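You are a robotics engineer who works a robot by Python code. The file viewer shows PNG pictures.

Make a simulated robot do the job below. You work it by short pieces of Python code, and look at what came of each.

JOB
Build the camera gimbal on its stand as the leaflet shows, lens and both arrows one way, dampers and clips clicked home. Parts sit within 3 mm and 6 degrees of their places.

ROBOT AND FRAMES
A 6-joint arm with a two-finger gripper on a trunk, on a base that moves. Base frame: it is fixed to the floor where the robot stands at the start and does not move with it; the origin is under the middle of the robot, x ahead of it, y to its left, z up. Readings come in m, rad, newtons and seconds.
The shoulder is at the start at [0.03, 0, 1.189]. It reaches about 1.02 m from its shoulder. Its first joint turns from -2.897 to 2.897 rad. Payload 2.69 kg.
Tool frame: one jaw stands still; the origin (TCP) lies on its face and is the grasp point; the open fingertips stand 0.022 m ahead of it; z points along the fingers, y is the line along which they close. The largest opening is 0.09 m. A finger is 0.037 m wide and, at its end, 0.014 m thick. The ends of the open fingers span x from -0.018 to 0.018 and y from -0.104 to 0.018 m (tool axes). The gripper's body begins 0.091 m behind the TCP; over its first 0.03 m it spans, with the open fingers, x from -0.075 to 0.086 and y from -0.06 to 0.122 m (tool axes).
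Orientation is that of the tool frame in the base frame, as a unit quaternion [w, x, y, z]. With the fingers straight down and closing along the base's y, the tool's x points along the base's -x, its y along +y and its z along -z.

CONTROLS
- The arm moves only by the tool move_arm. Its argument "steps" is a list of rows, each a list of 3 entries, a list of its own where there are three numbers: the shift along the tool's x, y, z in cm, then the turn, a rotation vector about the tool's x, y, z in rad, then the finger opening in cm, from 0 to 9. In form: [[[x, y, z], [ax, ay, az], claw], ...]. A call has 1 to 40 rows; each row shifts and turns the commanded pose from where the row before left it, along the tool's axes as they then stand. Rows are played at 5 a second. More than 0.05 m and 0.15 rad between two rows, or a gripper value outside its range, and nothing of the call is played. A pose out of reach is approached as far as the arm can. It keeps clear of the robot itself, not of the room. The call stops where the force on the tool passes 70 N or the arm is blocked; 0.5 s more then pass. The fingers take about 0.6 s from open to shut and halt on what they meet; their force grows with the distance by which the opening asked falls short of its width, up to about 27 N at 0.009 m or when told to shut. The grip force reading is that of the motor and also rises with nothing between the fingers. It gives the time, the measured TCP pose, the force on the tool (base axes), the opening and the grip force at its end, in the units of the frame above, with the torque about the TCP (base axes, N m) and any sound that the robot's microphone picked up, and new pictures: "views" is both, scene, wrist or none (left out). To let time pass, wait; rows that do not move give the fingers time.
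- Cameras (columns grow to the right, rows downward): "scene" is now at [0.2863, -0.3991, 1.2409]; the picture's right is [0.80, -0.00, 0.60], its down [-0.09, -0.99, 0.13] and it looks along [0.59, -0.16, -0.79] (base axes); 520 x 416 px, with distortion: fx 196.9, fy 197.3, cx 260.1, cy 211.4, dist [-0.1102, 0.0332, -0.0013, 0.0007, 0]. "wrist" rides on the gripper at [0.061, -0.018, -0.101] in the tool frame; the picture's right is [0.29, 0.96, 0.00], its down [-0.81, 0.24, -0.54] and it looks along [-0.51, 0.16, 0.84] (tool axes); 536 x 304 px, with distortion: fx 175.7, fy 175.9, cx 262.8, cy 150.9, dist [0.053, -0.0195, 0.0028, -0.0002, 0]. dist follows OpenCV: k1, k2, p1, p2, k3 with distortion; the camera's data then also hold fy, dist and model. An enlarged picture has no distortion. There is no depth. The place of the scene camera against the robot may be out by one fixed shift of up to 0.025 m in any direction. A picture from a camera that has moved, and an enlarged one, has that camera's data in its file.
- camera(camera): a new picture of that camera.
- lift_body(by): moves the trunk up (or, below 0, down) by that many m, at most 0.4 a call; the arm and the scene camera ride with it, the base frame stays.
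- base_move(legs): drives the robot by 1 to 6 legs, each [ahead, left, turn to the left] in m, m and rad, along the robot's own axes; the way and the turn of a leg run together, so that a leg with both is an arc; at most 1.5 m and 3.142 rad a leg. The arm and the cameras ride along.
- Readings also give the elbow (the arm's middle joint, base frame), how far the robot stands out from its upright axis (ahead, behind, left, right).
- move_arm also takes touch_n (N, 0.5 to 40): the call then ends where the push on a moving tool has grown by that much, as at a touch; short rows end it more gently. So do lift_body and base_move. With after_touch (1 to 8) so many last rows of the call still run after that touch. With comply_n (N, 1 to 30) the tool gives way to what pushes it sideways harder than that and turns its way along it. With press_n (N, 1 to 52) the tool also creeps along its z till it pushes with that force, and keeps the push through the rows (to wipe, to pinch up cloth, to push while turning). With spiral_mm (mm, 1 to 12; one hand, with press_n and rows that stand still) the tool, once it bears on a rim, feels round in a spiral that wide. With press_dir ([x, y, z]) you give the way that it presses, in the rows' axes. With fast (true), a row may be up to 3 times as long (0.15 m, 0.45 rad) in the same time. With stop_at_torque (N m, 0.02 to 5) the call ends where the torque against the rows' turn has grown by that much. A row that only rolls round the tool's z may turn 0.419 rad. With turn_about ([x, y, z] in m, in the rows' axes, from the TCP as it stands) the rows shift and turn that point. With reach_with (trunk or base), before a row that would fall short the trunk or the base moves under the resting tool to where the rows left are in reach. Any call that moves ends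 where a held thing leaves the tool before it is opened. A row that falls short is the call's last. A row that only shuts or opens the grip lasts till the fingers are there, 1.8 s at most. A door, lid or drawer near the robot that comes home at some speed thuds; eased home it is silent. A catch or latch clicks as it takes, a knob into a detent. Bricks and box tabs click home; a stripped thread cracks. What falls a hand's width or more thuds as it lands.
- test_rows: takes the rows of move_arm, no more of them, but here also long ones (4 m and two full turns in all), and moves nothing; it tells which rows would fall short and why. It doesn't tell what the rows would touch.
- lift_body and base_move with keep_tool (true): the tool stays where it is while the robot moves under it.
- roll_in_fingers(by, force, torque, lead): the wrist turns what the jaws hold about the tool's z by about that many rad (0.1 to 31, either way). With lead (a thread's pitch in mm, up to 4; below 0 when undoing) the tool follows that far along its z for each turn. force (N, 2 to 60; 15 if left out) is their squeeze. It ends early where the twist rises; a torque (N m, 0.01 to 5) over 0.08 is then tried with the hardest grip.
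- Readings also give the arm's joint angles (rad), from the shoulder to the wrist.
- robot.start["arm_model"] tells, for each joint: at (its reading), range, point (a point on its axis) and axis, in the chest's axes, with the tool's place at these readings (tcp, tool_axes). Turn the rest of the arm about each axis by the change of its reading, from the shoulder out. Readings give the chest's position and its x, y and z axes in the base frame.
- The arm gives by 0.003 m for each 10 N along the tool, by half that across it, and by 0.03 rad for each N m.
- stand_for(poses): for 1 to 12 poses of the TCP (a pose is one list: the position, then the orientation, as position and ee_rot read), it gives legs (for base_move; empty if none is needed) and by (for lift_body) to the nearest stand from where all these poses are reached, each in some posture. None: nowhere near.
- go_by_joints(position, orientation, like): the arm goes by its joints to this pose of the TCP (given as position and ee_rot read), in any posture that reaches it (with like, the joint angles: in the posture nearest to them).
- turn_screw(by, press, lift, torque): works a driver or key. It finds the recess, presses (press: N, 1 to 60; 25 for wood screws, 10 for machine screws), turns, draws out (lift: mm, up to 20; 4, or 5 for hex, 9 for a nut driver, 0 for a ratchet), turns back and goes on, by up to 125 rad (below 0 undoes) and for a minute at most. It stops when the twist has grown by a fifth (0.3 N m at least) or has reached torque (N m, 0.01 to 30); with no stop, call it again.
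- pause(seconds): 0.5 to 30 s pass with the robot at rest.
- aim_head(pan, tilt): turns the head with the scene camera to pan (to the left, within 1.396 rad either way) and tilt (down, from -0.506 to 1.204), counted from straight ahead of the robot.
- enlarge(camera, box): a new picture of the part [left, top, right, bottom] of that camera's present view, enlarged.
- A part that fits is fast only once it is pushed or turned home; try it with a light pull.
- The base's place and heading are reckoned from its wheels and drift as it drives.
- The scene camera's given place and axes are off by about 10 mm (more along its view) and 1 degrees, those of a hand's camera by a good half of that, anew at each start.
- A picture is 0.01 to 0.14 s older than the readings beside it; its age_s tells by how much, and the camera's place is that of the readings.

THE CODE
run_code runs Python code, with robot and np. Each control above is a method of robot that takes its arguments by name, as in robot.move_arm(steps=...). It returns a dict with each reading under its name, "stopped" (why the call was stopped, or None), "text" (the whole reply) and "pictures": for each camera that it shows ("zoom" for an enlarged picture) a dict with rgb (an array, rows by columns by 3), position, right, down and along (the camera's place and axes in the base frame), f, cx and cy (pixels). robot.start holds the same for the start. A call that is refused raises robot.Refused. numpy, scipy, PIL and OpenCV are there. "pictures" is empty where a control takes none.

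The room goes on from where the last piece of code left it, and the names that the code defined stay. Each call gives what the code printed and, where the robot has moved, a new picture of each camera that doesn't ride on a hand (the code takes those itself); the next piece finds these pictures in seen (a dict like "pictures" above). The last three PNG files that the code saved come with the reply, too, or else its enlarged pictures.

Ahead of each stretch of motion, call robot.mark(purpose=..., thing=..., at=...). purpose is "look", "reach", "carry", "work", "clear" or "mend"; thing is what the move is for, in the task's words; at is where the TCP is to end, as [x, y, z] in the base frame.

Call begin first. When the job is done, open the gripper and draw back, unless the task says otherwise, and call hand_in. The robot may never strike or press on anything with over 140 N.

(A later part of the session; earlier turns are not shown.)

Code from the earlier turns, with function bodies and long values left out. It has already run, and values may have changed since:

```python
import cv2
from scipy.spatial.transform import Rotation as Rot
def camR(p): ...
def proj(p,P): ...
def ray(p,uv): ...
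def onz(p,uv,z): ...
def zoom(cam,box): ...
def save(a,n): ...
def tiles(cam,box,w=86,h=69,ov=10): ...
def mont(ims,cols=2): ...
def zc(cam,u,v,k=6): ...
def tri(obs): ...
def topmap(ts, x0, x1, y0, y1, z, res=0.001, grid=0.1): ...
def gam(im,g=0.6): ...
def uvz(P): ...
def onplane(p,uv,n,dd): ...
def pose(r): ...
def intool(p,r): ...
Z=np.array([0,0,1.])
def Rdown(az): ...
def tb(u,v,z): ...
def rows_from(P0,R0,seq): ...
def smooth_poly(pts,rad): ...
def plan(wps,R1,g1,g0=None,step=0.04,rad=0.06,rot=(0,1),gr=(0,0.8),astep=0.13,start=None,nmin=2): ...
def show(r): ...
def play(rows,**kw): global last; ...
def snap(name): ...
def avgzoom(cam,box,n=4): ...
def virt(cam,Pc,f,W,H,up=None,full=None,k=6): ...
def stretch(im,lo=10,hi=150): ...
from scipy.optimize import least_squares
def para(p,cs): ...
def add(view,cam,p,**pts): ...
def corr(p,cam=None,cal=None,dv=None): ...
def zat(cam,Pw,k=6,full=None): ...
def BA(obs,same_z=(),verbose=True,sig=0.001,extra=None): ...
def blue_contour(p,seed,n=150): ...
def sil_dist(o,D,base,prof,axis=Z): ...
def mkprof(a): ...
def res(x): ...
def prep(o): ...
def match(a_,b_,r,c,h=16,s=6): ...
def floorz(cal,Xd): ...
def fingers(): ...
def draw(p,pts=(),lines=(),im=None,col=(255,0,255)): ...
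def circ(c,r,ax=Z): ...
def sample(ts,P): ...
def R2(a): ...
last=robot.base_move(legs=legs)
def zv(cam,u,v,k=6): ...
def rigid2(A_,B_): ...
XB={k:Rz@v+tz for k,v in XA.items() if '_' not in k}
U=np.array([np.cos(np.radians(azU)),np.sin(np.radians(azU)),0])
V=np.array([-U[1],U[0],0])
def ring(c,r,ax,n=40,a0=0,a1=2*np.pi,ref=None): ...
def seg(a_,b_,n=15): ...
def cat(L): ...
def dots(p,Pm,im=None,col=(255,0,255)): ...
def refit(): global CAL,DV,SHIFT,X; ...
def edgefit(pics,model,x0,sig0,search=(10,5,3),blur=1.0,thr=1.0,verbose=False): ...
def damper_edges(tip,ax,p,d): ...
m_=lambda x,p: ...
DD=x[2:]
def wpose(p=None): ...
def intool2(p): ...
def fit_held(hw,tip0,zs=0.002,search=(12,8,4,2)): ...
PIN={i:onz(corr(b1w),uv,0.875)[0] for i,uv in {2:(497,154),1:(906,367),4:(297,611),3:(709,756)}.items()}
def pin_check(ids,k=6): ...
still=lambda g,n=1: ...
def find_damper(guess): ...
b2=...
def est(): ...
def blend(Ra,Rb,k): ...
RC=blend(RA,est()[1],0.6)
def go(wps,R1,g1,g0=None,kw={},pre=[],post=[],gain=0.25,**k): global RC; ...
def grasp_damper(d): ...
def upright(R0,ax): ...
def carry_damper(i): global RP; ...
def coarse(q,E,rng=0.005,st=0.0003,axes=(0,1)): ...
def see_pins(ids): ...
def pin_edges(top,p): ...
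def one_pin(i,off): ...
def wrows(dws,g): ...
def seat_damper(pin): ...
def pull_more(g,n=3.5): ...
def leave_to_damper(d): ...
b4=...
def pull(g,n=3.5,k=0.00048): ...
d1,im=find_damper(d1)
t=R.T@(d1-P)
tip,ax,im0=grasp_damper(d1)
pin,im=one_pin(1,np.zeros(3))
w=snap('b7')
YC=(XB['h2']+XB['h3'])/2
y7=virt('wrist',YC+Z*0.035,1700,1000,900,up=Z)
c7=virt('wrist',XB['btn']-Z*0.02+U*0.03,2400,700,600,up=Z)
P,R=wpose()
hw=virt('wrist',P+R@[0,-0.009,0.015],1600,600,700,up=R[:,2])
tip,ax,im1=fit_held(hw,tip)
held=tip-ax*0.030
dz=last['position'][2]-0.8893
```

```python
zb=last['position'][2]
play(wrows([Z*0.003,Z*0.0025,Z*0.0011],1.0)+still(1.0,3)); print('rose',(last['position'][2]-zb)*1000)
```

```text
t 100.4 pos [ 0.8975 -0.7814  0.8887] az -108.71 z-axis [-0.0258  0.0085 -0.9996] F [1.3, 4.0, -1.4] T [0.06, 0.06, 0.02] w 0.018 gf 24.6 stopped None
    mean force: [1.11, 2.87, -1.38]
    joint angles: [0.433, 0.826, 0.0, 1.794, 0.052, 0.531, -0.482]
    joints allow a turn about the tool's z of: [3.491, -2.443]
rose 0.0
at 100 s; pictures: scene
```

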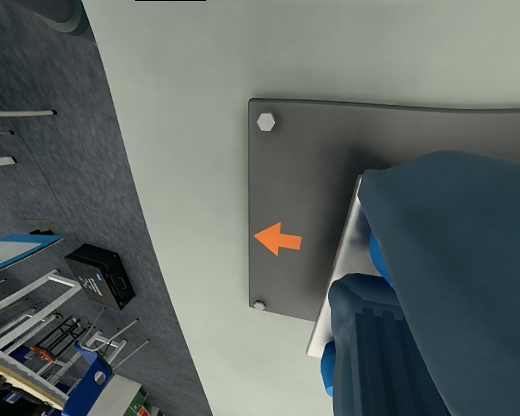

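```python
play(wrows([np.array([0.0002,0.0004,0.0005])],1.0)+still(1.0,2)); print('rose',(last['position'][2]-zb)*1000)
def frame(x):  # origin, yaw of the arrow -> columns: arrow, motor side, up
    return np.array(x[:3]),Rot.from_rotvec(Z*x[3]).as_matrix()
def ypts(d):
    hp=0.03775; ph,Wo,Wi,D,s_,z0,z1,z2,z3,z4=d
    return [((hp,hp,0),(136,640)),((hp,-hp,0),(458,416)),((-hp,-hp,0),(819,600)),((ph,-ph,0),(452,355)),((-ph,-ph,0),(938,594)),
    ((-D,Wo,z0),(387,730)),((-D,Wo,z1),(386,701)),((-D,Wo,z2),(380,585)),((-D,Wo,z3),(375,480)),((-D,Wi,z1),(433,662)),((-D,Wi,z2),(431,548)),((-D,Wi,z3),(429,441)),
    ((-D,-Wi,z1),(664,470)),((-D,-Wi,z2),(671,362)),((-D,-Wi,z3),(678,268)),((-D,-Wo,z0),(694,474)),((-D,-Wo,z1),(697,447)),((-D,-Wo,z2),(709,338)),((-D,-Wo,z3),(718,238)),
    ((D,-Wi,z1),(526,406)),((D,-Wi,z2),(527,298)),((s_,-Wi,z2),(569,316)),((-s_,-Wi,z2),(628,343)),((D-0.001,Wi,z4),(274,355)),((D-0.001,Wo,z4),(217,389))]
q=corr(y7)
def res(x):
    o,R_=frame(x); L=ypts(x[4:]); return (proj(q,o+np.array([l[0] for l in L])@R_.T)-np.array([l[1] for l in L])).ravel()
ad=XB['arr2']-YC
s=least_squares(res,np.r_[YC,np.arctan2(ad[1],ad[0]),.05,.035,.025,.014,.005,.014,.02,.04,.06,.062],x_scale=0.01)
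print(s.x[:3],np.degrees(s.x[3]),(s.x[4:]*1000).round(1),np.abs(s.fun).max()); YP=s.x[:4].copy(); YD=s.x[4:].copy()
```

```text
t 101.1 pos [ 0.8975 -0.7814  0.8888] az -108.71 z-axis [-0.0286  0.009  -0.9996] F [1.4, 1.3, -4.4] T [0.08, 0.06, -0.01] w 0.018 gf 25.0 stopped None
    mean force: [1.07, 0.85, -3.96]
    joint angles: [0.433, 0.826, 0.0, 1.792, 0.054, 0.532, -0.483]
    joints allow a turn about the tool's z of: [3.491, -2.443]
rose 0.09999999999998899
[ 0.7139 -0.8034  0.8441] -142.61136531063912 [51.4 36.1 26.6 13.7  5.6 14.5 20.2 40.8 57.7 58.6] 3.4832108449742236
at 101 s; pictures: scene
```

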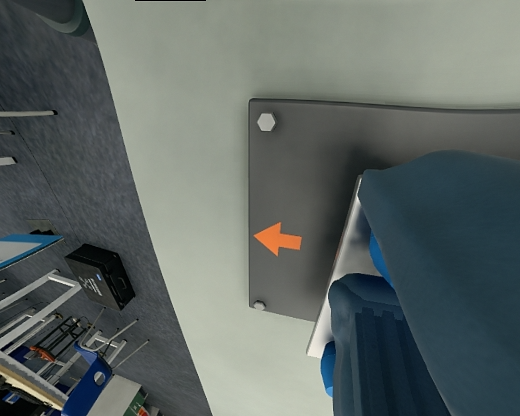

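```python
P,R=est()
robot.mark(purpose='clear',thing='damper',at=(P+Z*0.04).tolist())
play([[[0,0,0.15],[0,0,0],2.8],[[0,0.12,0],[0,0,0],3.2],[[0,0.08,-0.5],[0,0,0],3.2],[[0,0,-1.5],[0,0,0],3.2],[[0,0,-2],[0,0,0],3.2]])
o,RY=frame(YP); RG=Rdown(np.degrees(YP[3])+90)
g=o+RY@[0.0137+0.004,-0.023,0.0375]; hov=g+Z*0.06
robot.mark(purpose='reach',thing='gimbal plate',at=g.tolist())
P,R=est(); dr=hov-P; dr[2]=0; dr/=np.linalg.norm(dr)
go([np.r_[(P+dr*0.02)[:2],0.968],np.r_[(hov-dr*0.03)[:2],0.972],hov],RG,4.2,3.2,step=0.035,rad=0.05,rot=(0.1,0.9))
w=snap('b8'); save(cv2.resize(gam(w,0.8),None,fx=2,fy=2,interpolation=cv2.INTER_CUBIC),'c.png')
P,R=wpose(); y8=virt('wrist',o+Z*0.02,1100,1200,1100,up=R[:,2]+R[:,0]); save(gam(y8,0.6),'a.png')
```

```text
t 102.6 pos [ 0.8967 -0.7828  0.9296] az -108.64 z-axis [-0.0314  0.0095 -0.9995] F [0.1, 0.6, 0.0] T [-0.02, -0.01, 0.0] w 0.032 gf 0.1 stopped None
    joint angles: [0.433, 0.75, 0.0, 1.801, 0.049, 0.602, -0.478]
    joints allow a turn about the tool's z of: [3.491, -2.443]
t 105.8 pos [ 0.6851 -0.7945  0.9414] az -52.46 z-axis [ 0.0009  0.0018 -1.    ] F [0.2, -0.6, 0.1] T [-0.01, -0.01, 0.03] w 0.0413 gf 0.1 stopped None
    joint angles: [0.065, 0.543, 0.0, 2.227, -0.002, 0.367, -1.045]
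    joints allow a turn about the tool's z of: [4.014, -1.92]
at 106 s; pictures: scene, c.png, a.png
```

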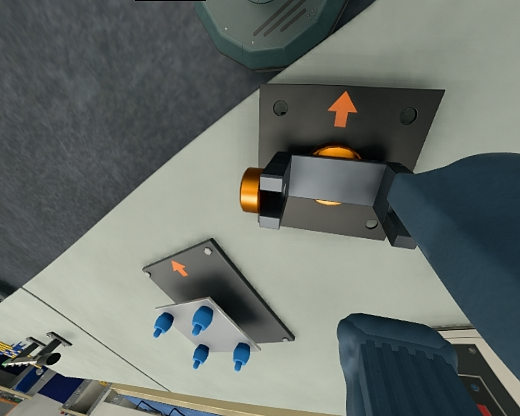

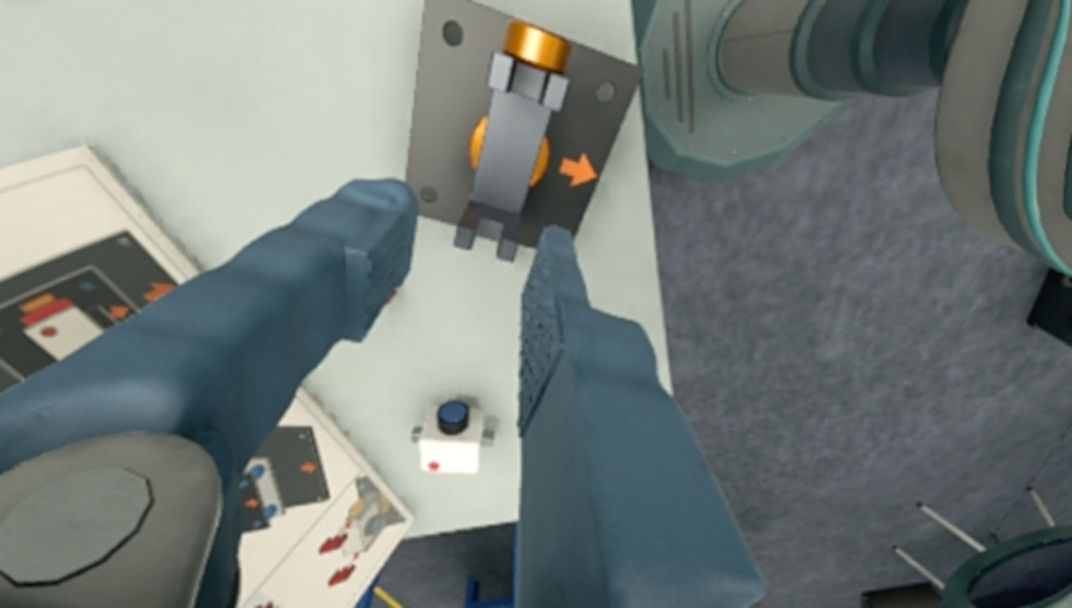

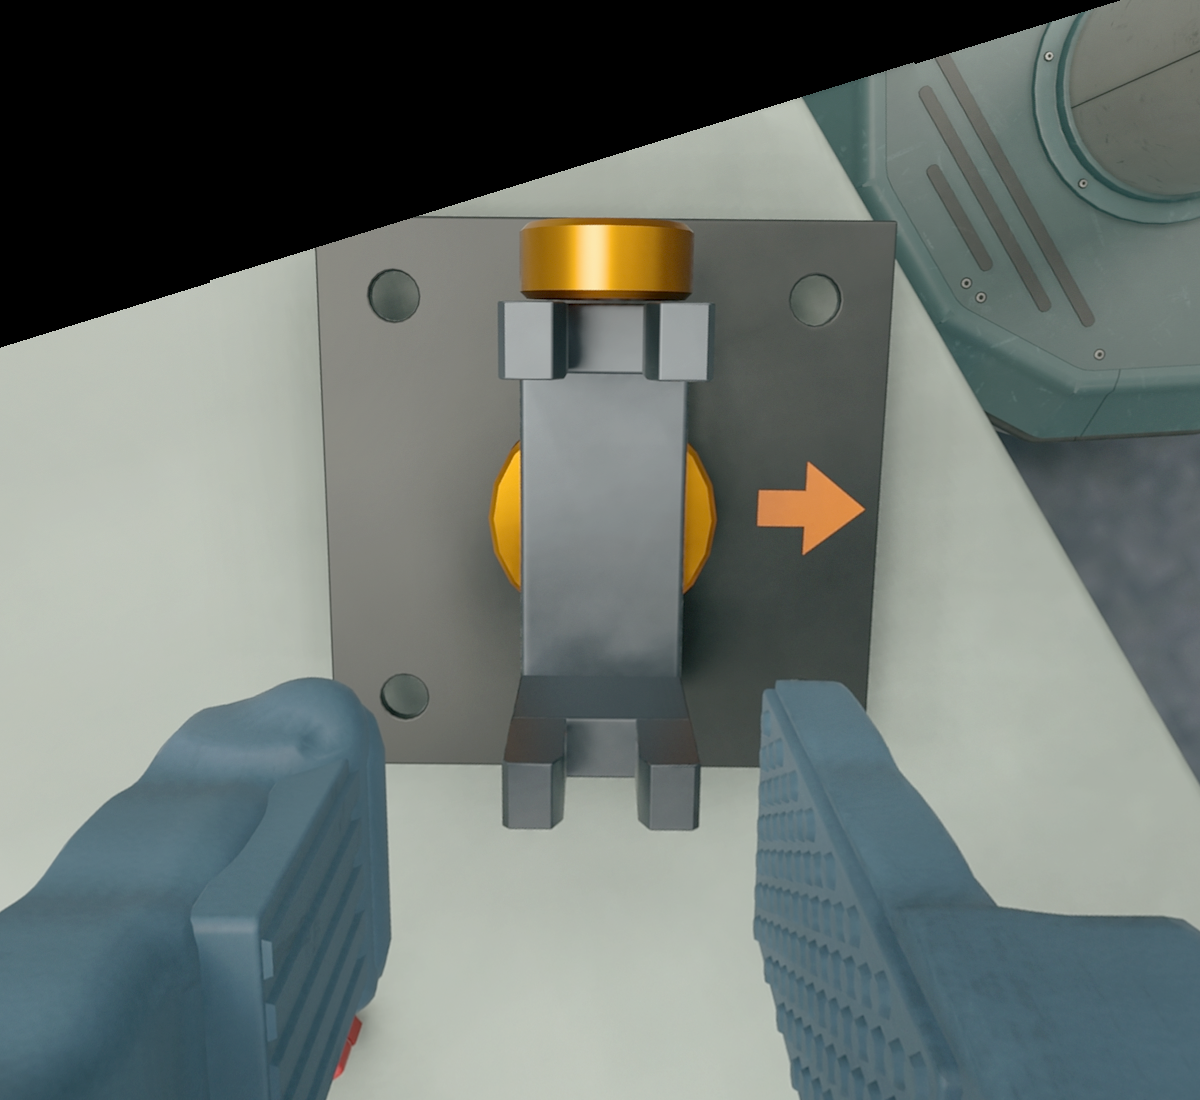

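```python
def ypts8(d,c_,s2):
    hp=0.03775; ph,Wo,Wi,D,s_,z0,z1,z2,z3,z4=d
    return [((-hp,hp,0),(394,295)),((hp,hp,0),(815,299)),((-hp,-hp,0),(405,696)),((ph,ph,0),(896,222)),
    ((-D+c_,Wo,z4),(505,303)),((-s2,Wo,z4),(552,303)),((-s2,Wi,z4),(552,378)),((s2,Wo,z4),(660,304)),((s2,Wi,z4),(659,379)),((D-c_,Wi,z4),(707,380)),((-D,Wi,z3),(499,377)),((D,Wo,z3),(715,304)),
    ((-s_,-Wi,z2),(566,719)),((s_,-Wi,z2),(637,719)),((-D,-Wi,z1),(521,677)),((D,-Wi,z1),(682,677)),((-D,-Wi,z2),(512,718)),((D,-Wi,z2),(690,720)),
    ((-s2,-Wi,z4),(551,762)),((-s2,-Wo,z4),(550,828)),((s2,-Wi,z4),(652,764)),((s2,-Wo,z4),(651,829)),((D-c_,-Wo,z4),(694,830)),((-D+c_,-Wo,z4),(508,828))]
q7,q8=corr(y7),corr(y8)
def res(x):
    out=[]
    for q,xx,L in((q7,x[:4],ypts(x[8:18])),(q8,x[4:8],ypts8(x[8:18],*x[18:]))):
        o,R_=frame(xx); out.append((proj(q,o+np.array([l[0] for l in L])@R_.T)-np.array([l[1] for l in L])).ravel())
    return np.concatenate(out)
s=least_squares(res,np.r_[YP,YP,YD,0.001,0.007],x_scale=0.01)
print(s.x[:8],np.degrees(s.x[[3,7]]),(s.x[8:]*1000).round(1),np.abs(s.fun).max()); YP=s.x[4:8].copy(); YD=s.x[8:18].copy(); YCH=s.x[18:].copy()
c8=virt('wrist',XB['btn']-Z*0.02,2400,800,700,up=Z); save(c8,'a.png')
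s8=virt('scene',np.mean(list(PIN.values()),0),1800,900,600,up=Z); save(s8,'b.png')
```

```text
[ 0.7138 -0.8034  0.844  -2.4895  0.7138 -0.8025  0.843  -2.4877] [-142.6373 -142.5345] [51.4 36.1 26.6 13.8  5.5 14.5 20.3 40.9 57.8 58.6  0.7  7. ] 3.5797337978273163
at 106 s; pictures: a.png, b.png
```

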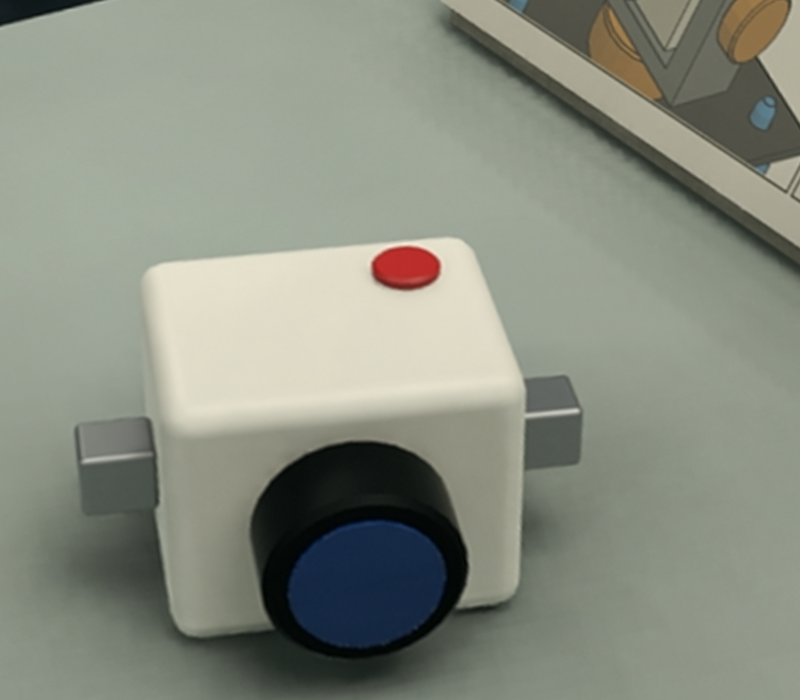

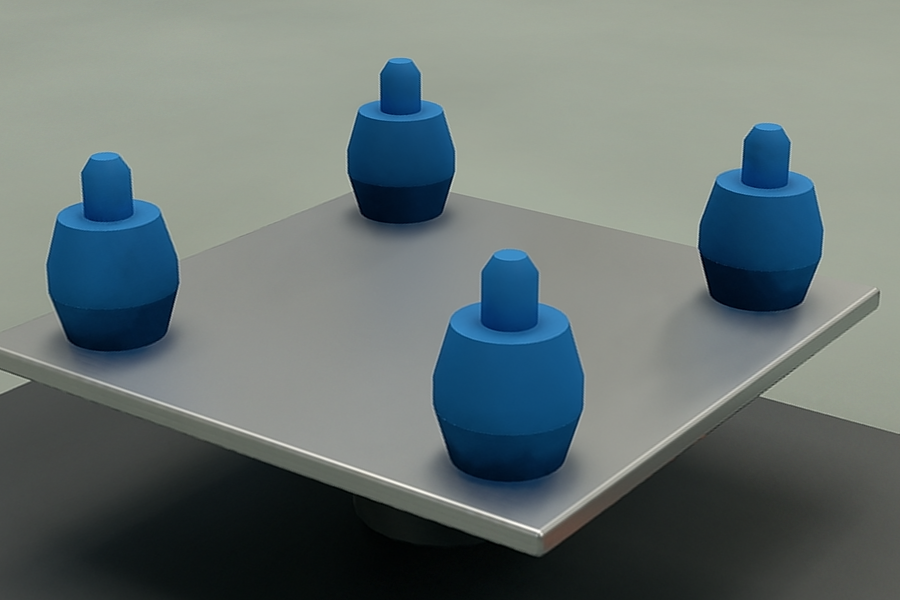

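```python
o,RY=frame(YP); RG=Rdown(np.degrees(YP[3])+90)
def yoke_local(parts=('holes','plate','posts','bar')):
    hp=0.03775; ph,Wo,Wi,D,s_,z0,z1,z2,z3,z4=YD; c_,s2=YCH; L=[]
    for k in(-1,1):
        if 'holes' in parts: L.append(ring(np.array([k*hp,hp,0]),0.0047,Z,30))
        if 'plate' in parts: L.append(seg((k*ph,-0.005,0),(k*ph,ph,0),16))
        if 'bar' in parts: L.append(seg((k*D,-Wi*0.6,z1-0.0004),(k*D,Wi*0.7,z1-0.0004),12))
        if 'posts' in parts:
            for j in(-1,1):
                L+= [seg((k*s2,j*Wo,z4),(k*(D-c_),j*Wo,z4),6),seg((k*s2,j*Wi,z4),(k*(D-c_),j*Wi,z4),6),seg((k*s2,j*Wi,z4),(k*s2,j*Wo,z4),6),seg((k*D,j*Wi,z3),(k*D,j*Wo,z3),6)]
    return cat(L)
def fit6(q,local,o0,R0,sp=0.003,sr=0.05,search=(10,6,3,2),rng=0.003):
    Pl,Tl=local
    def m_(x,p):
        R_=Rot.from_rotvec(x[3:]).as_matrix()@R0; return o0+x[:3]+Pl@R_.T,Tl@R_.T
    c0=coarse(q,m_(np.zeros(6),q)[0],rng) if rng else np.zeros(3)
    x=edgefit([q],m_,np.r_[c0,0,0,0],np.r_[np.ones(3)*sp,np.ones(3)*sr],search=search,verbose=True)
    return o0+x[:3],Rot.from_rotvec(x[3:]).as_matrix()@R0,dots(q,m_(x,q)[0])
def ang(R_,R0): return np.degrees(Rot.from_matrix(R_@R0.T).as_rotvec()).round(2)
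P,R=wpose(); Pe=est()[0]
g=o+RY@[0.0138+0.002,-0.023,0.038]+(Pe-P)
go([g+Z*0.03+RY[:,0]*0.001,g],RG,4.2,step=0.014,rad=0.02)
P,R=wpose(); y9=virt('wrist',o+Z*0.02,800,1200,1100,up=R[:,2]+R[:,0])
o9,R9,im=fit6(corr(y9),yoke_local(),o,RY); save(im,'a.png')
RYT=np.array([[0,1,0],[1,0,0],[0,0,-1.]])
print('yoke in tool',R.T@(o9-P)*1000,ang(R.T@R9,RYT),'world',o9,ang(R9,RY))
```

```text
t 107.5 pos [ 0.6854 -0.7935  0.8787] az -52.62 z-axis [ 0.0027  0.0009 -1.    ] F [0.6, -0.3, -0.5] T [-0.02, 0.02, 0.01] w 0.0413 gf 0.1 stopped None
    joint angles: [0.065, 0.698, 0.0, 2.206, -0.003, 0.232, -1.044]
    joints allow a turn about the tool's z of: [4.014, -1.92]
edges 183 of 212 within 1px 134
yoke in tool [ 23.708  -15.8264  37.7084] [-0.15  0.06 -0.1 ] world [ 0.7138 -0.8025  0.843 ] [0. 0. 0.]
at 108 s; pictures: scene, a.png
```

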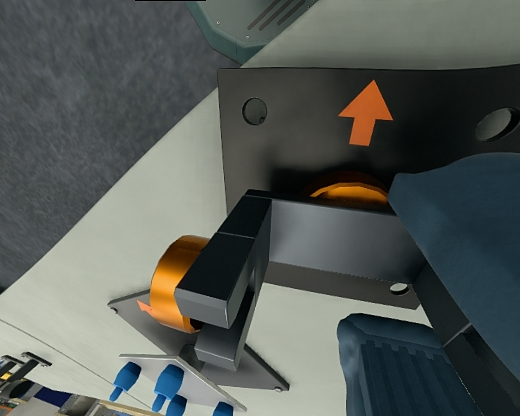

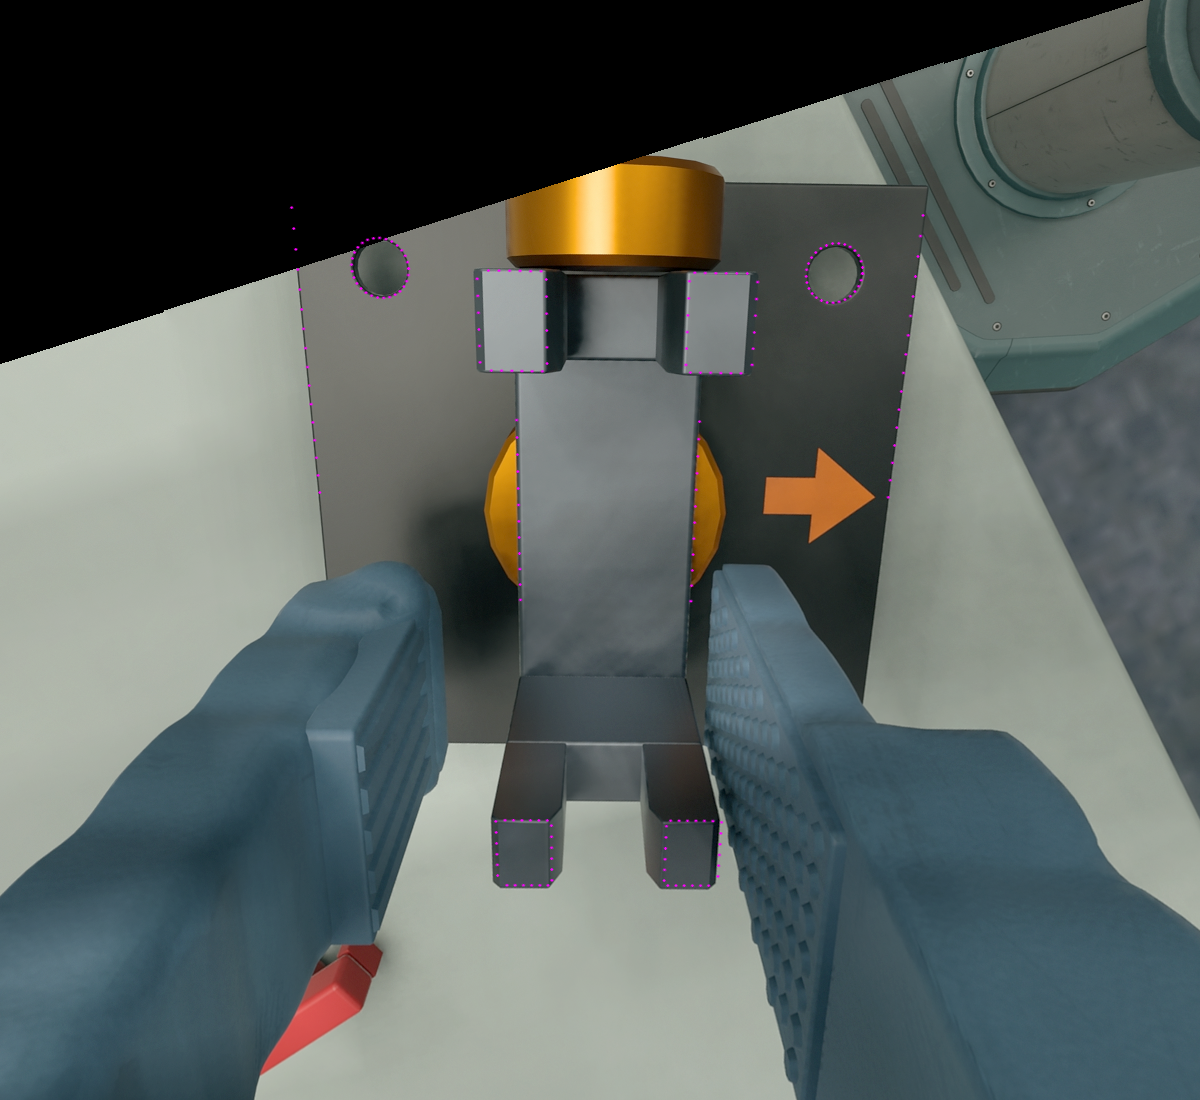

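```python
_ls=least_squares
import scipy.optimize
def least_squares(f,x0,x_scale=1.0,**k):
    x0=np.array(x0,float); s=scipy.optimize.least_squares(lambda d_:f(x0+d_),np.zeros_like(x0),x_scale=x_scale,**k); s.x=s.x+x0; return s
o9,R9,im=fit6(corr(y9),yoke_local(),o,RY)
t=R.T@(o9-P); print('yoke in tool',t*1000,ang(R.T@R9,RYT),'world',o9,ang(R9,RY))
c_=(t[1]+0.0142)*100
play([[[0,c_/2,0],[0,0,0],3.5],[[0,c_/2,0],[0,0,0],3.0],[[0,0,0],[0,0,0],2.6],[[0,0,0],[0,0,0],1.5]])
P,R=wpose(); y10=virt('wrist',o+Z*0.02,800,1200,1100,up=R[:,2]+R[:,0])
o10,R10,im=fit6(corr(y10),yoke_local(),o9,R9); save(im,'a.png')
print('yoke in tool',R.T@(o10-P)*1000,ang(R.T@R10,RYT),'world',o10,ang(R10,RY))
```

```text
edges 189 of 212 within 1px 168
yoke in tool [ 23.6183 -15.9528  37.115 ] [-0.36 -0.07  0.12] world [ 0.7138 -0.8023  0.8436] [-0.02  0.25 -0.22]
t 109.3 pos [ 0.687  -0.7933  0.8792] az -52.46 z-axis [ 0. -0. -1.] F [1.6, -0.1, 1.3] T [-0.02, -0.01, -0.02] w 0.0274 gf 26.7 stopped None
    mean force: [0.19, -0.3, 0.09]
    joint angles: [0.068, 0.7, 0.0, 2.197, 0.0, 0.241, -1.051]
    joints allow a turn about the tool's z of: [4.014, -1.92]
edges 193 of 212 within 1px 163
yoke in tool [ 23.5719 -13.473   36.8433] [-0.12 -0.1  -0.32] world [ 0.714  -0.8036  0.8433] [-0.06  0.21  0.3 ]
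at 109 s; pictures: scene, a.png
```

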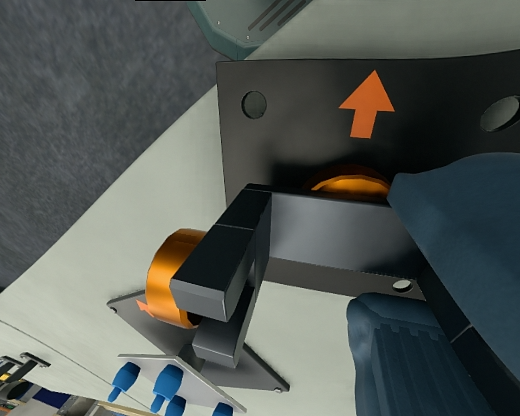

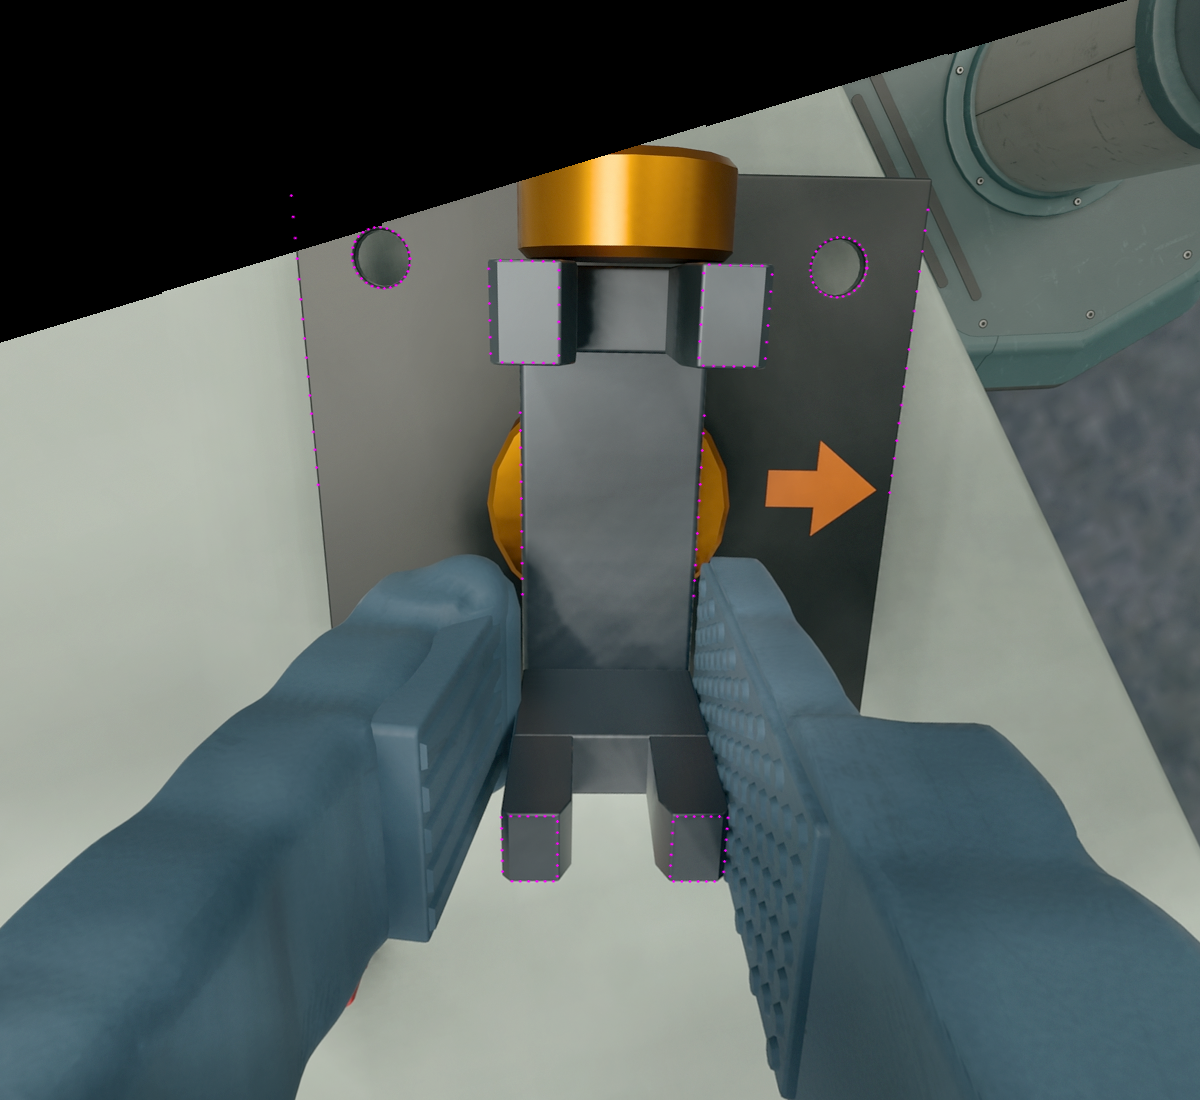

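```python
HY=(R.T@(o10-P),R.T@R10)
SC=np.mean(list(PIN.values()),0); ad=(PIN[1]+PIN[2]-PIN[3]-PIN[4])+np.cross(PIN[2]+PIN[4]-PIN[1]-PIN[3],Z); azS=np.arctan2(ad[1],ad[0]); print(SC,np.degrees(azS))
RS=Rot.from_rotvec(Z*azS).as_matrix()
RP=RS@HY[1].T; tgt=np.r_[SC[:2],0.928]-RP@HY[0]
robot.mark(purpose='carry',thing='gimbal plate',at=(tgt-Z*0.0395).tolist())
P,R=est()
go([np.r_[P[:2],0.988],np.r_[tgt[:2],0.99],tgt],RP,1.5,step=0.03,rad=0.06,rot=(0.2,0.85))
P,R=wpose(); y11=virt('wrist',P+R@HY[0],700,1300,1000,up=R[:,2]+R[:,0])
o11,R11,im=fit6(corr(y11),yoke_local(),P+R@HY[0],R@HY[1]); save(im,'a.png')
print('yoke in tool',R.T@(o11-P)*1000,ang(R.T@R11,RYT),'world',o11,ang(R11,RS))
```

```text
[ 0.9542 -0.7628  0.875 ] -108.82456411881016
t 113.1 pos [ 0.9267 -0.7688  0.9643] az -19.34 z-axis [ 0.002  -0.0003 -1.    ] F [-0.1, -0.1, -1.5] T [-0.03, 0.05, 0.01] w 0.0274 gf 26.8 stopped None
    joint angles: [0.442, 0.733, 0.0, 1.7, -0.002, 0.705, -2.002]
    joints allow a turn about the tool's z of: [4.887, -0.873]
edges 200 of 212 within 1px 168
yoke in tool [ 23.807  -13.4797  36.7867] [-0.11  0.13 -0.28] world [ 0.9548 -0.7629  0.9269] [-0.24 -0.15 -0.29]
at 113 s; pictures: scene, a.png
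```

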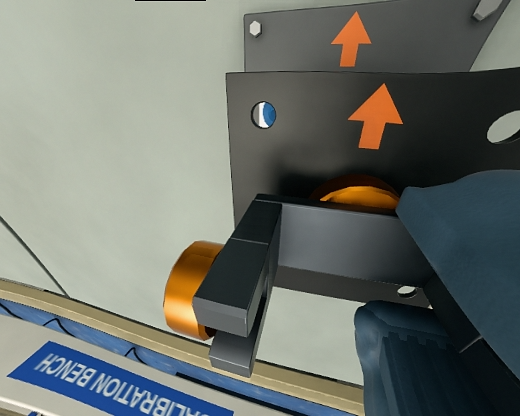

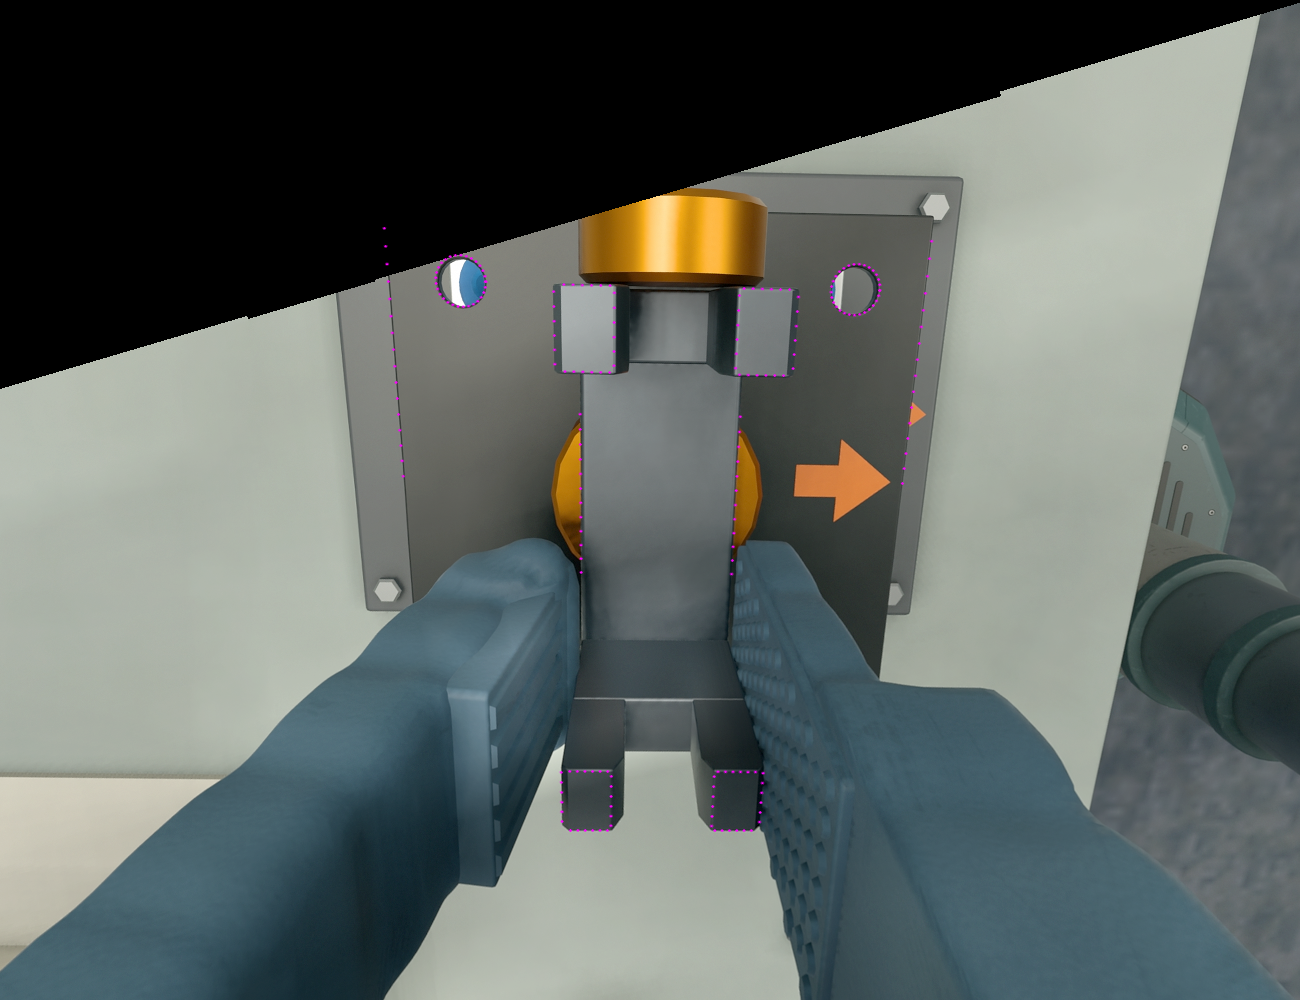

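```python
HY=(R.T@(o11-P),R.T@R11)
def nudge(o_now,R_now,o_to,R_to,g,n=3,extra=[],gain=1.0,**kw):
    """relative move that takes the held part from its seen pose to the wanted one"""
    global RC
    P,R=wpose(); rv=Rot.from_matrix(R_to@R_now.T).as_rotvec()*gain; seq=[]
    for t in np.arange(1,n+1)/n:
        t2=min(1,t*1.5); dR=Rot.from_rotvec(rv*t2).as_matrix(); d_=(o_to-o_now)*[t2,t2,t]
        seq.append((o_now+d_+dR@(P-o_now),dR@RC,g))
    for d_ in extra: seq.append((seq[-1][0]+d_,seq[-1][1],g))
    rows=rows_from(P,RC,seq); RC=seq[-1][1]; return play(rows,**kw)
nudge(o11,R11,np.r_[SC[:2],0.9025],RS,1.5,n=4,gain=0.7)
def look_holes():
    P,R=wpose(); y=virt('wrist',P+R@HY[0],700,1300,1000,up=R[:,2]+R[:,0])
    o_,R_,im=fit6(corr(y),yoke_local(),P+R@HY[0],R@HY[1],rng=0)
    print('yoke in tool',R.T@(o_-P)*1000,ang(R.T@R_,RYT),'world',o_,ang(R_,RS))
    hs=[]
    for i,k in((4,-1),(2,1)):
        hc=o_+R_@[k*0.03775,0.03775,0]; p=virt('wrist',hc,4000,400,400,up=R[:,0]); hs.append(p)
    hs.append(virt('scene',o_+R_@[0.03775,0.03775,0],2500,400,400,up=R[:,0]))
    ims=[draw(p,[np.r_[PIN[i][:2],0.8955]],[circ(o_+R_@[k*0.03775,0.03775,0],0.0047)],gam(p,0.7)) for p,(i,k) in zip(hs,((4,-1),(2,1),(2,1)))]
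    save(mont(ims,3),'a.png'); return o_,R_,hs
o12,R12,hs=look_holes()
```

```text
t 114.9 pos [ 0.9255 -0.7674  0.9414] az -18.75 z-axis [-0.0013  0.0043 -1.    ] F [-0.2, 0.7, -1.2] T [0.0, 0.05, 0.01] w 0.0274 gf 26.5 stopped None
    joint angles: [0.443, 0.771, 0.0, 1.705, 0.009, 0.66, -2.019]
    joints allow a turn about the tool's z of: [4.887, -0.873]
edges 200 of 212 within 1px 179
yoke in tool [ 23.6846 -13.44    36.8784] [-0.15  0.02 -0.33] world [ 0.9538 -0.7623  0.9035] [0.06 0.1  0.26]
at 115 s; pictures: scene, a.png
```

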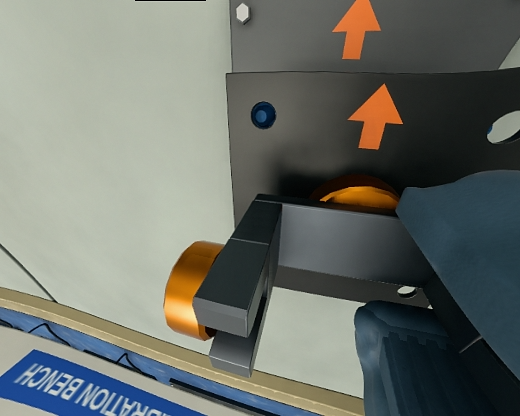

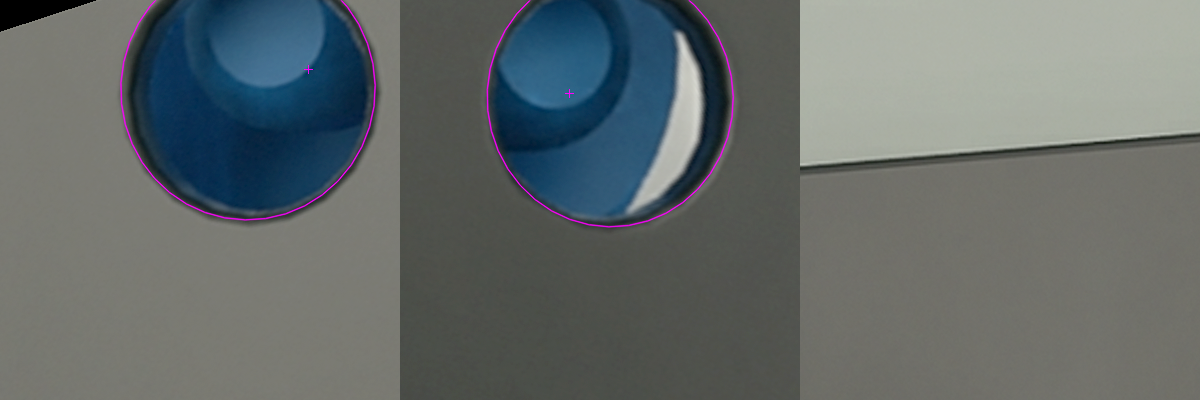

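```python
_virt=virt
def virt(cam,Pc,f,W,H,up=None,full=None,k=6):
    full=full or robot.camera(camera=cam)['pictures'][cam]; q=corr(full,cam); M=camR(full)@camR(q).T
    return _virt(cam,full['position']+M@(np.array(Pc)-q['position']),f,W,H,None if up is None else M@np.array(up,float),full,k)
for zt in(0.8945,0.8955,0.8965,0.8975):
    t4=onz(corr(hs[0]),(267,30),zt)[0]; t2=onz(corr(hs[1]),(155,52),zt)[0]
    print(zt,np.linalg.norm(t4-t2)*1000,R12.T@(t4-o12)*1000,R12.T@(t2-o12)*1000,np.degrees(np.arctan2(*(t2-t4)[1::-1])))
p=virt('scene',o12+R12@[0.03775,0.03775,0],2500,400,400,up=R[:,0])
save(draw(p,[t2],[circ(o12+R12@[0.03775,0.03775,0],0.0047)],gam(p,0.6)),'a.png')
```

```text
0.8945 77.26198719330534 [-39.0601  40.2256  -8.975 ] [38.2004 39.7462 -8.9462] -108.92345079068869
0.8955 76.743164331077 [-38.8288  40.1836  -7.975 ] [37.9128 39.7075 -7.9464] -108.92345079068873
0.8965 76.22434146884859 [-38.5976  40.1417  -6.975 ] [37.6253 39.6687 -6.9466] -108.92345079068872
0.8975 75.70551860662026 [-38.3663  40.0997  -5.975 ] [37.3377 39.63   -5.9467] -108.92345079068876
at 115 s; pictures: a.png
```

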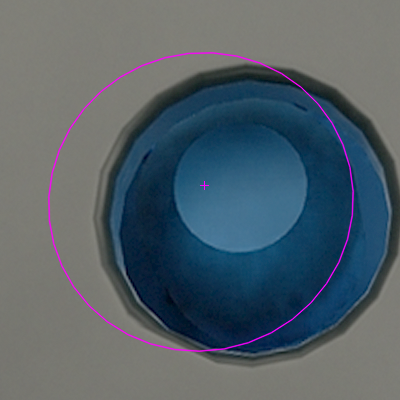

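```python
yaw=np.arctan2(*(t2-t4)[1::-1]); Rt=Rot.from_rotvec(Z*yaw).as_matrix()
ot=(t2+t4)/2-Rt[:,1]*0.03775; ot[2]=o12[2]-0.002
z0=est()[0][2]
nudge(o12,R12,ot,Rt,1.5,n=3,extra=[-Z*0.0018]*8,gain=0.8,touch_n=5)
print('went down',(z0-est()[0][2])*1000)
o13,R13,hs=look_holes()
```

```text
t 117.7 pos [ 0.928  -0.7681  0.9284] az -19.34 z-axis [ 0.0023  0.0016 -1.    ] F [0.9, 0.7, -1.3] T [0.03, 0.03, -0.04] w 0.0274 gf 26.4 stopped stopped in row 11: the force on the tool changed by as much as was asked; the commanded pose now lies on the row's line, as far along as the tool got
    joint angles: [0.442, 0.796, 0.0, 1.698, -0.002, 0.642, -2.004]
    joints allow a turn about the tool's z of: [4.887, -0.873]
    stopped in row 11: the force on the tool changed by as much as was asked; the commanded pose now lies on the row's line, as far along as the tool got
went down 12.494282641199227
edges 202 of 212 within 1px 185
yoke in tool [ 23.5253 -13.4109  36.874 ] [-0.2  -0.16 -0.23] world [ 0.9557 -0.7606  0.8916] [-0.06  0.12 -0.31]
at 118 s; pictures: scene, a.png
```

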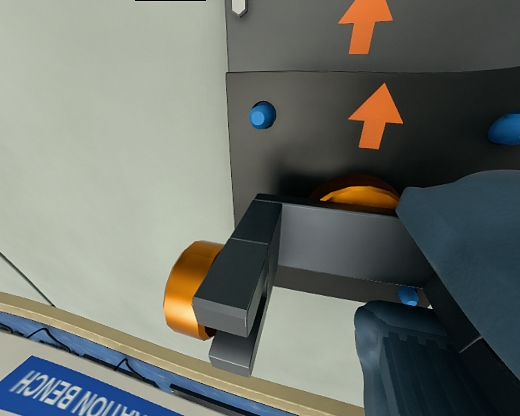

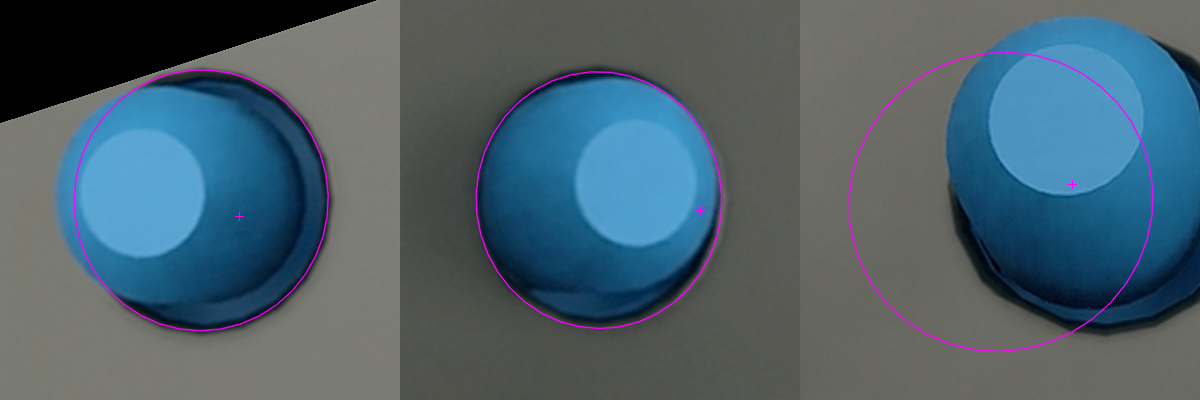

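```python
robot.mark(purpose='work',thing='gimbal plate',at=(est()[0]-Z*0.001).tolist())
play(still(1.5,5),press_n=14)
print('went down',(z0-est()[0][2])*1000)
o13,R13,hs=look_holes()
def tip_in_hole(p,o_,R_,k):
    q=corr(p); c0=o_+R_@[k*0.03775,0.03775,0.007]
    m_=lambda x,p_: ring(c0+np.r_[x,0],DD[0],Z,40)
    x=edgefit([q],m_,coarse(q,m_(np.zeros(2),q)[0],0.0015,0.0001)[:2],[.002,.002],search=(6,4,3),verbose=True); return proj(q,c0+np.r_[x,0])[0]
u4,u2=tip_in_hole(hs[0],o13,R13,-1),tip_in_hole(hs[1],o13,R13,1)
for dz in(0.006,0.007,0.008):
    t4=onz(corr(hs[0]),u4,o13[2]+dz)[0]; t2=onz(corr(hs[1]),u2,o13[2]+dz)[0]; print(dz,np.linalg.norm(t4-t2)*1000,R13.T@(t4-o13)*1000,R13.T@(t2-o13)*1000)
```

```text
t 118.9 pos [ 0.928  -0.7681  0.9283] az -19.23 z-axis [ 0.0026  0.0036 -1.    ] F [-1.1, -2.1, 12.6] T [-0.03, 0.12, 0.0] w 0.0274 gf 25.8 stopped None
    mean force: [-0.93, -1.37, 10.78]
    joint angles: [0.443, 0.801, 0.0, 1.693, 0.0, 0.644, -2.005]
    joints allow a turn about the tool's z of: [4.887, -0.873]
went down 12.578882678182858
edges 204 of 212 within 1px 185
yoke in tool [ 23.5427 -13.349   36.8664] [-0.28 -0.13 -0.22] world [ 0.9557 -0.7606  0.8916] [-0.06  0.14 -0.29]
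edges 40 of 40 within 1px 16
edges 40 of 40 within 1px 21
0.006 75.65902178615686 [-38.3322  37.7946   6.1427] [37.3261 38.1108  6.012 ]
0.007 75.09422019970697 [-38.0792  37.7643   7.1422] [37.0142 38.0782  7.0125]
0.008 74.5294186132568 [-37.8263  37.7341   8.1417] [36.7024 38.0456  8.013 ]
at 119 s; pictures: scene, a.png
```

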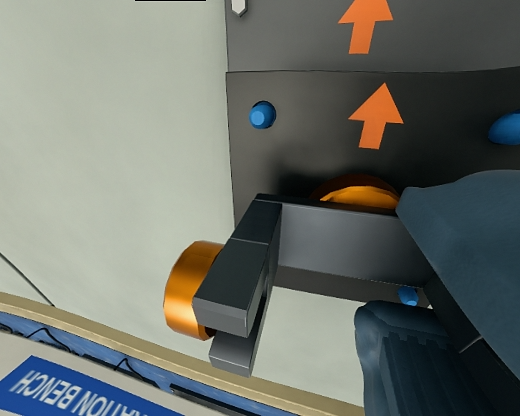

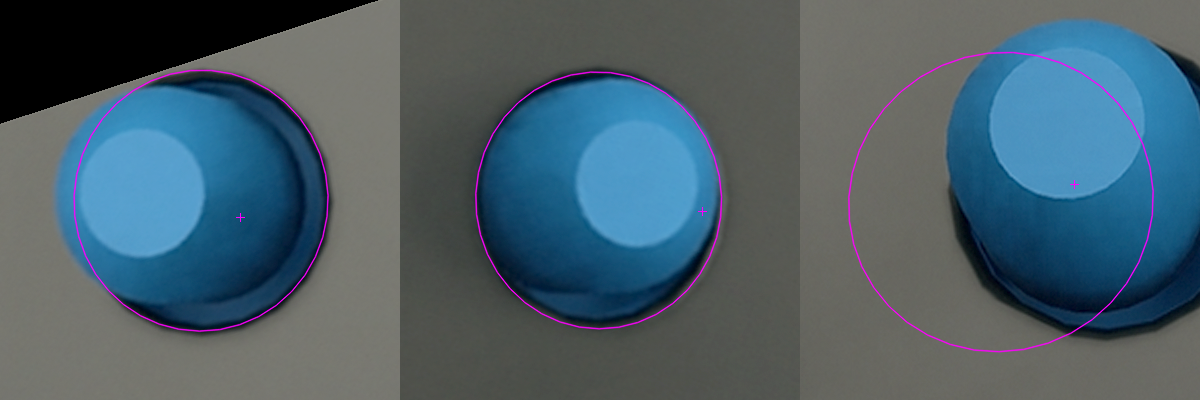

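```python
def cpts(d,k):
    T,W,h,L,ba,bb,bz=d
    if k==0: return [((L,0,0),(191,346)),((ba,bb,bz),(290,148)),((h,-T,h),(24,257)),((-h,-T,h),(31,236)),((h,-T,-h),(26,298)),((h,T,h),(404,269)),((-h,T,h),(406,249)),((h,T,-h),(402,313)),((h,W,h),(346,267)),((h,W,-h),(345,311))]
    if k==1: return [((L,0,0),(367,583)),((ba,bb,bz),(406,265)),((-h,-T,h),(75,424)),((h,-T,h),(79,459)),((h,-T,-h),(87,515)),((h,-W,h),(154,454)),((-h,-W,h),(148,418)),((h,-W,-h),(158,508)),((-h,T,h),(570,375)),((h,T,h),(582,409)),((h,T,-h),(579,463))]
    if k==2: return [((ba,bb,bz),(258,251)),((h,-T,h),(305,65)),((-h,-T,h),(340,84)),((h,-T,-h),(317,47)),((-h,-T,-h),(350,66))]
qs=[corr(c7),corr(c8),corr(b4[0])]
def res(x):
    o,R_=frame(x); return np.concatenate([(proj(q,o+np.array([l[0] for l in cpts(x[4:],k)])@R_.T)-np.array([l[1] for l in cpts(x[4:],k)])).ravel() for k,q in enumerate(qs)])
s=least_squares(res,np.r_[XB['btn']-Z*0.02,np.radians(-40),.036,.025,.005,.033,-.01,.013,.022],x_scale=0.01)
print(s.x[:3],np.degrees(s.x[3]),(s.x[4:]*1000).round(1),np.abs(s.fun).max()); CP=s.x[:4].copy(); CD=s.x[4:].copy()
def boxl(o,R_,lo,hi):
    L=[]
    for i in range(3):
        j,k=[m for m in range(3) if m!=i]
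        for a_ in(lo[j],hi[j]):
            for b_ in(lo[k],hi[k]):
                p0=np.zeros(3);p0[j]=a_;p0[k]=b_;p1=p0.copy();p0[i]=lo[i];p1[i]=hi[i];L.append([o+R_@p0,o+R_@p1])
    return L
o,R_=frame(CP); hb=np.array([0.0205,CD[1],0.0205])
L=boxl(o,R_,-hb,hb)+[circ(o+R_[:,0]*CD[3],0.0135,R_[:,0]),circ(o+R_[:,0]*hb[0],0.0145,R_[:,0])]
save(mont([draw(p,[],L) for p in(c7,c8,b4[0],b2[2])]),'a.png'); print(uvz(o))
```

```text
[ 0.5525 -0.6191  0.8458] -40.927903016864754 [ 35.7  25.1   4.6  32.1 -13.   13.1  20.7] 5.076175753960854
[[0.1885 0.1944 0.8458]]
at 119 s; pictures: a.png
```

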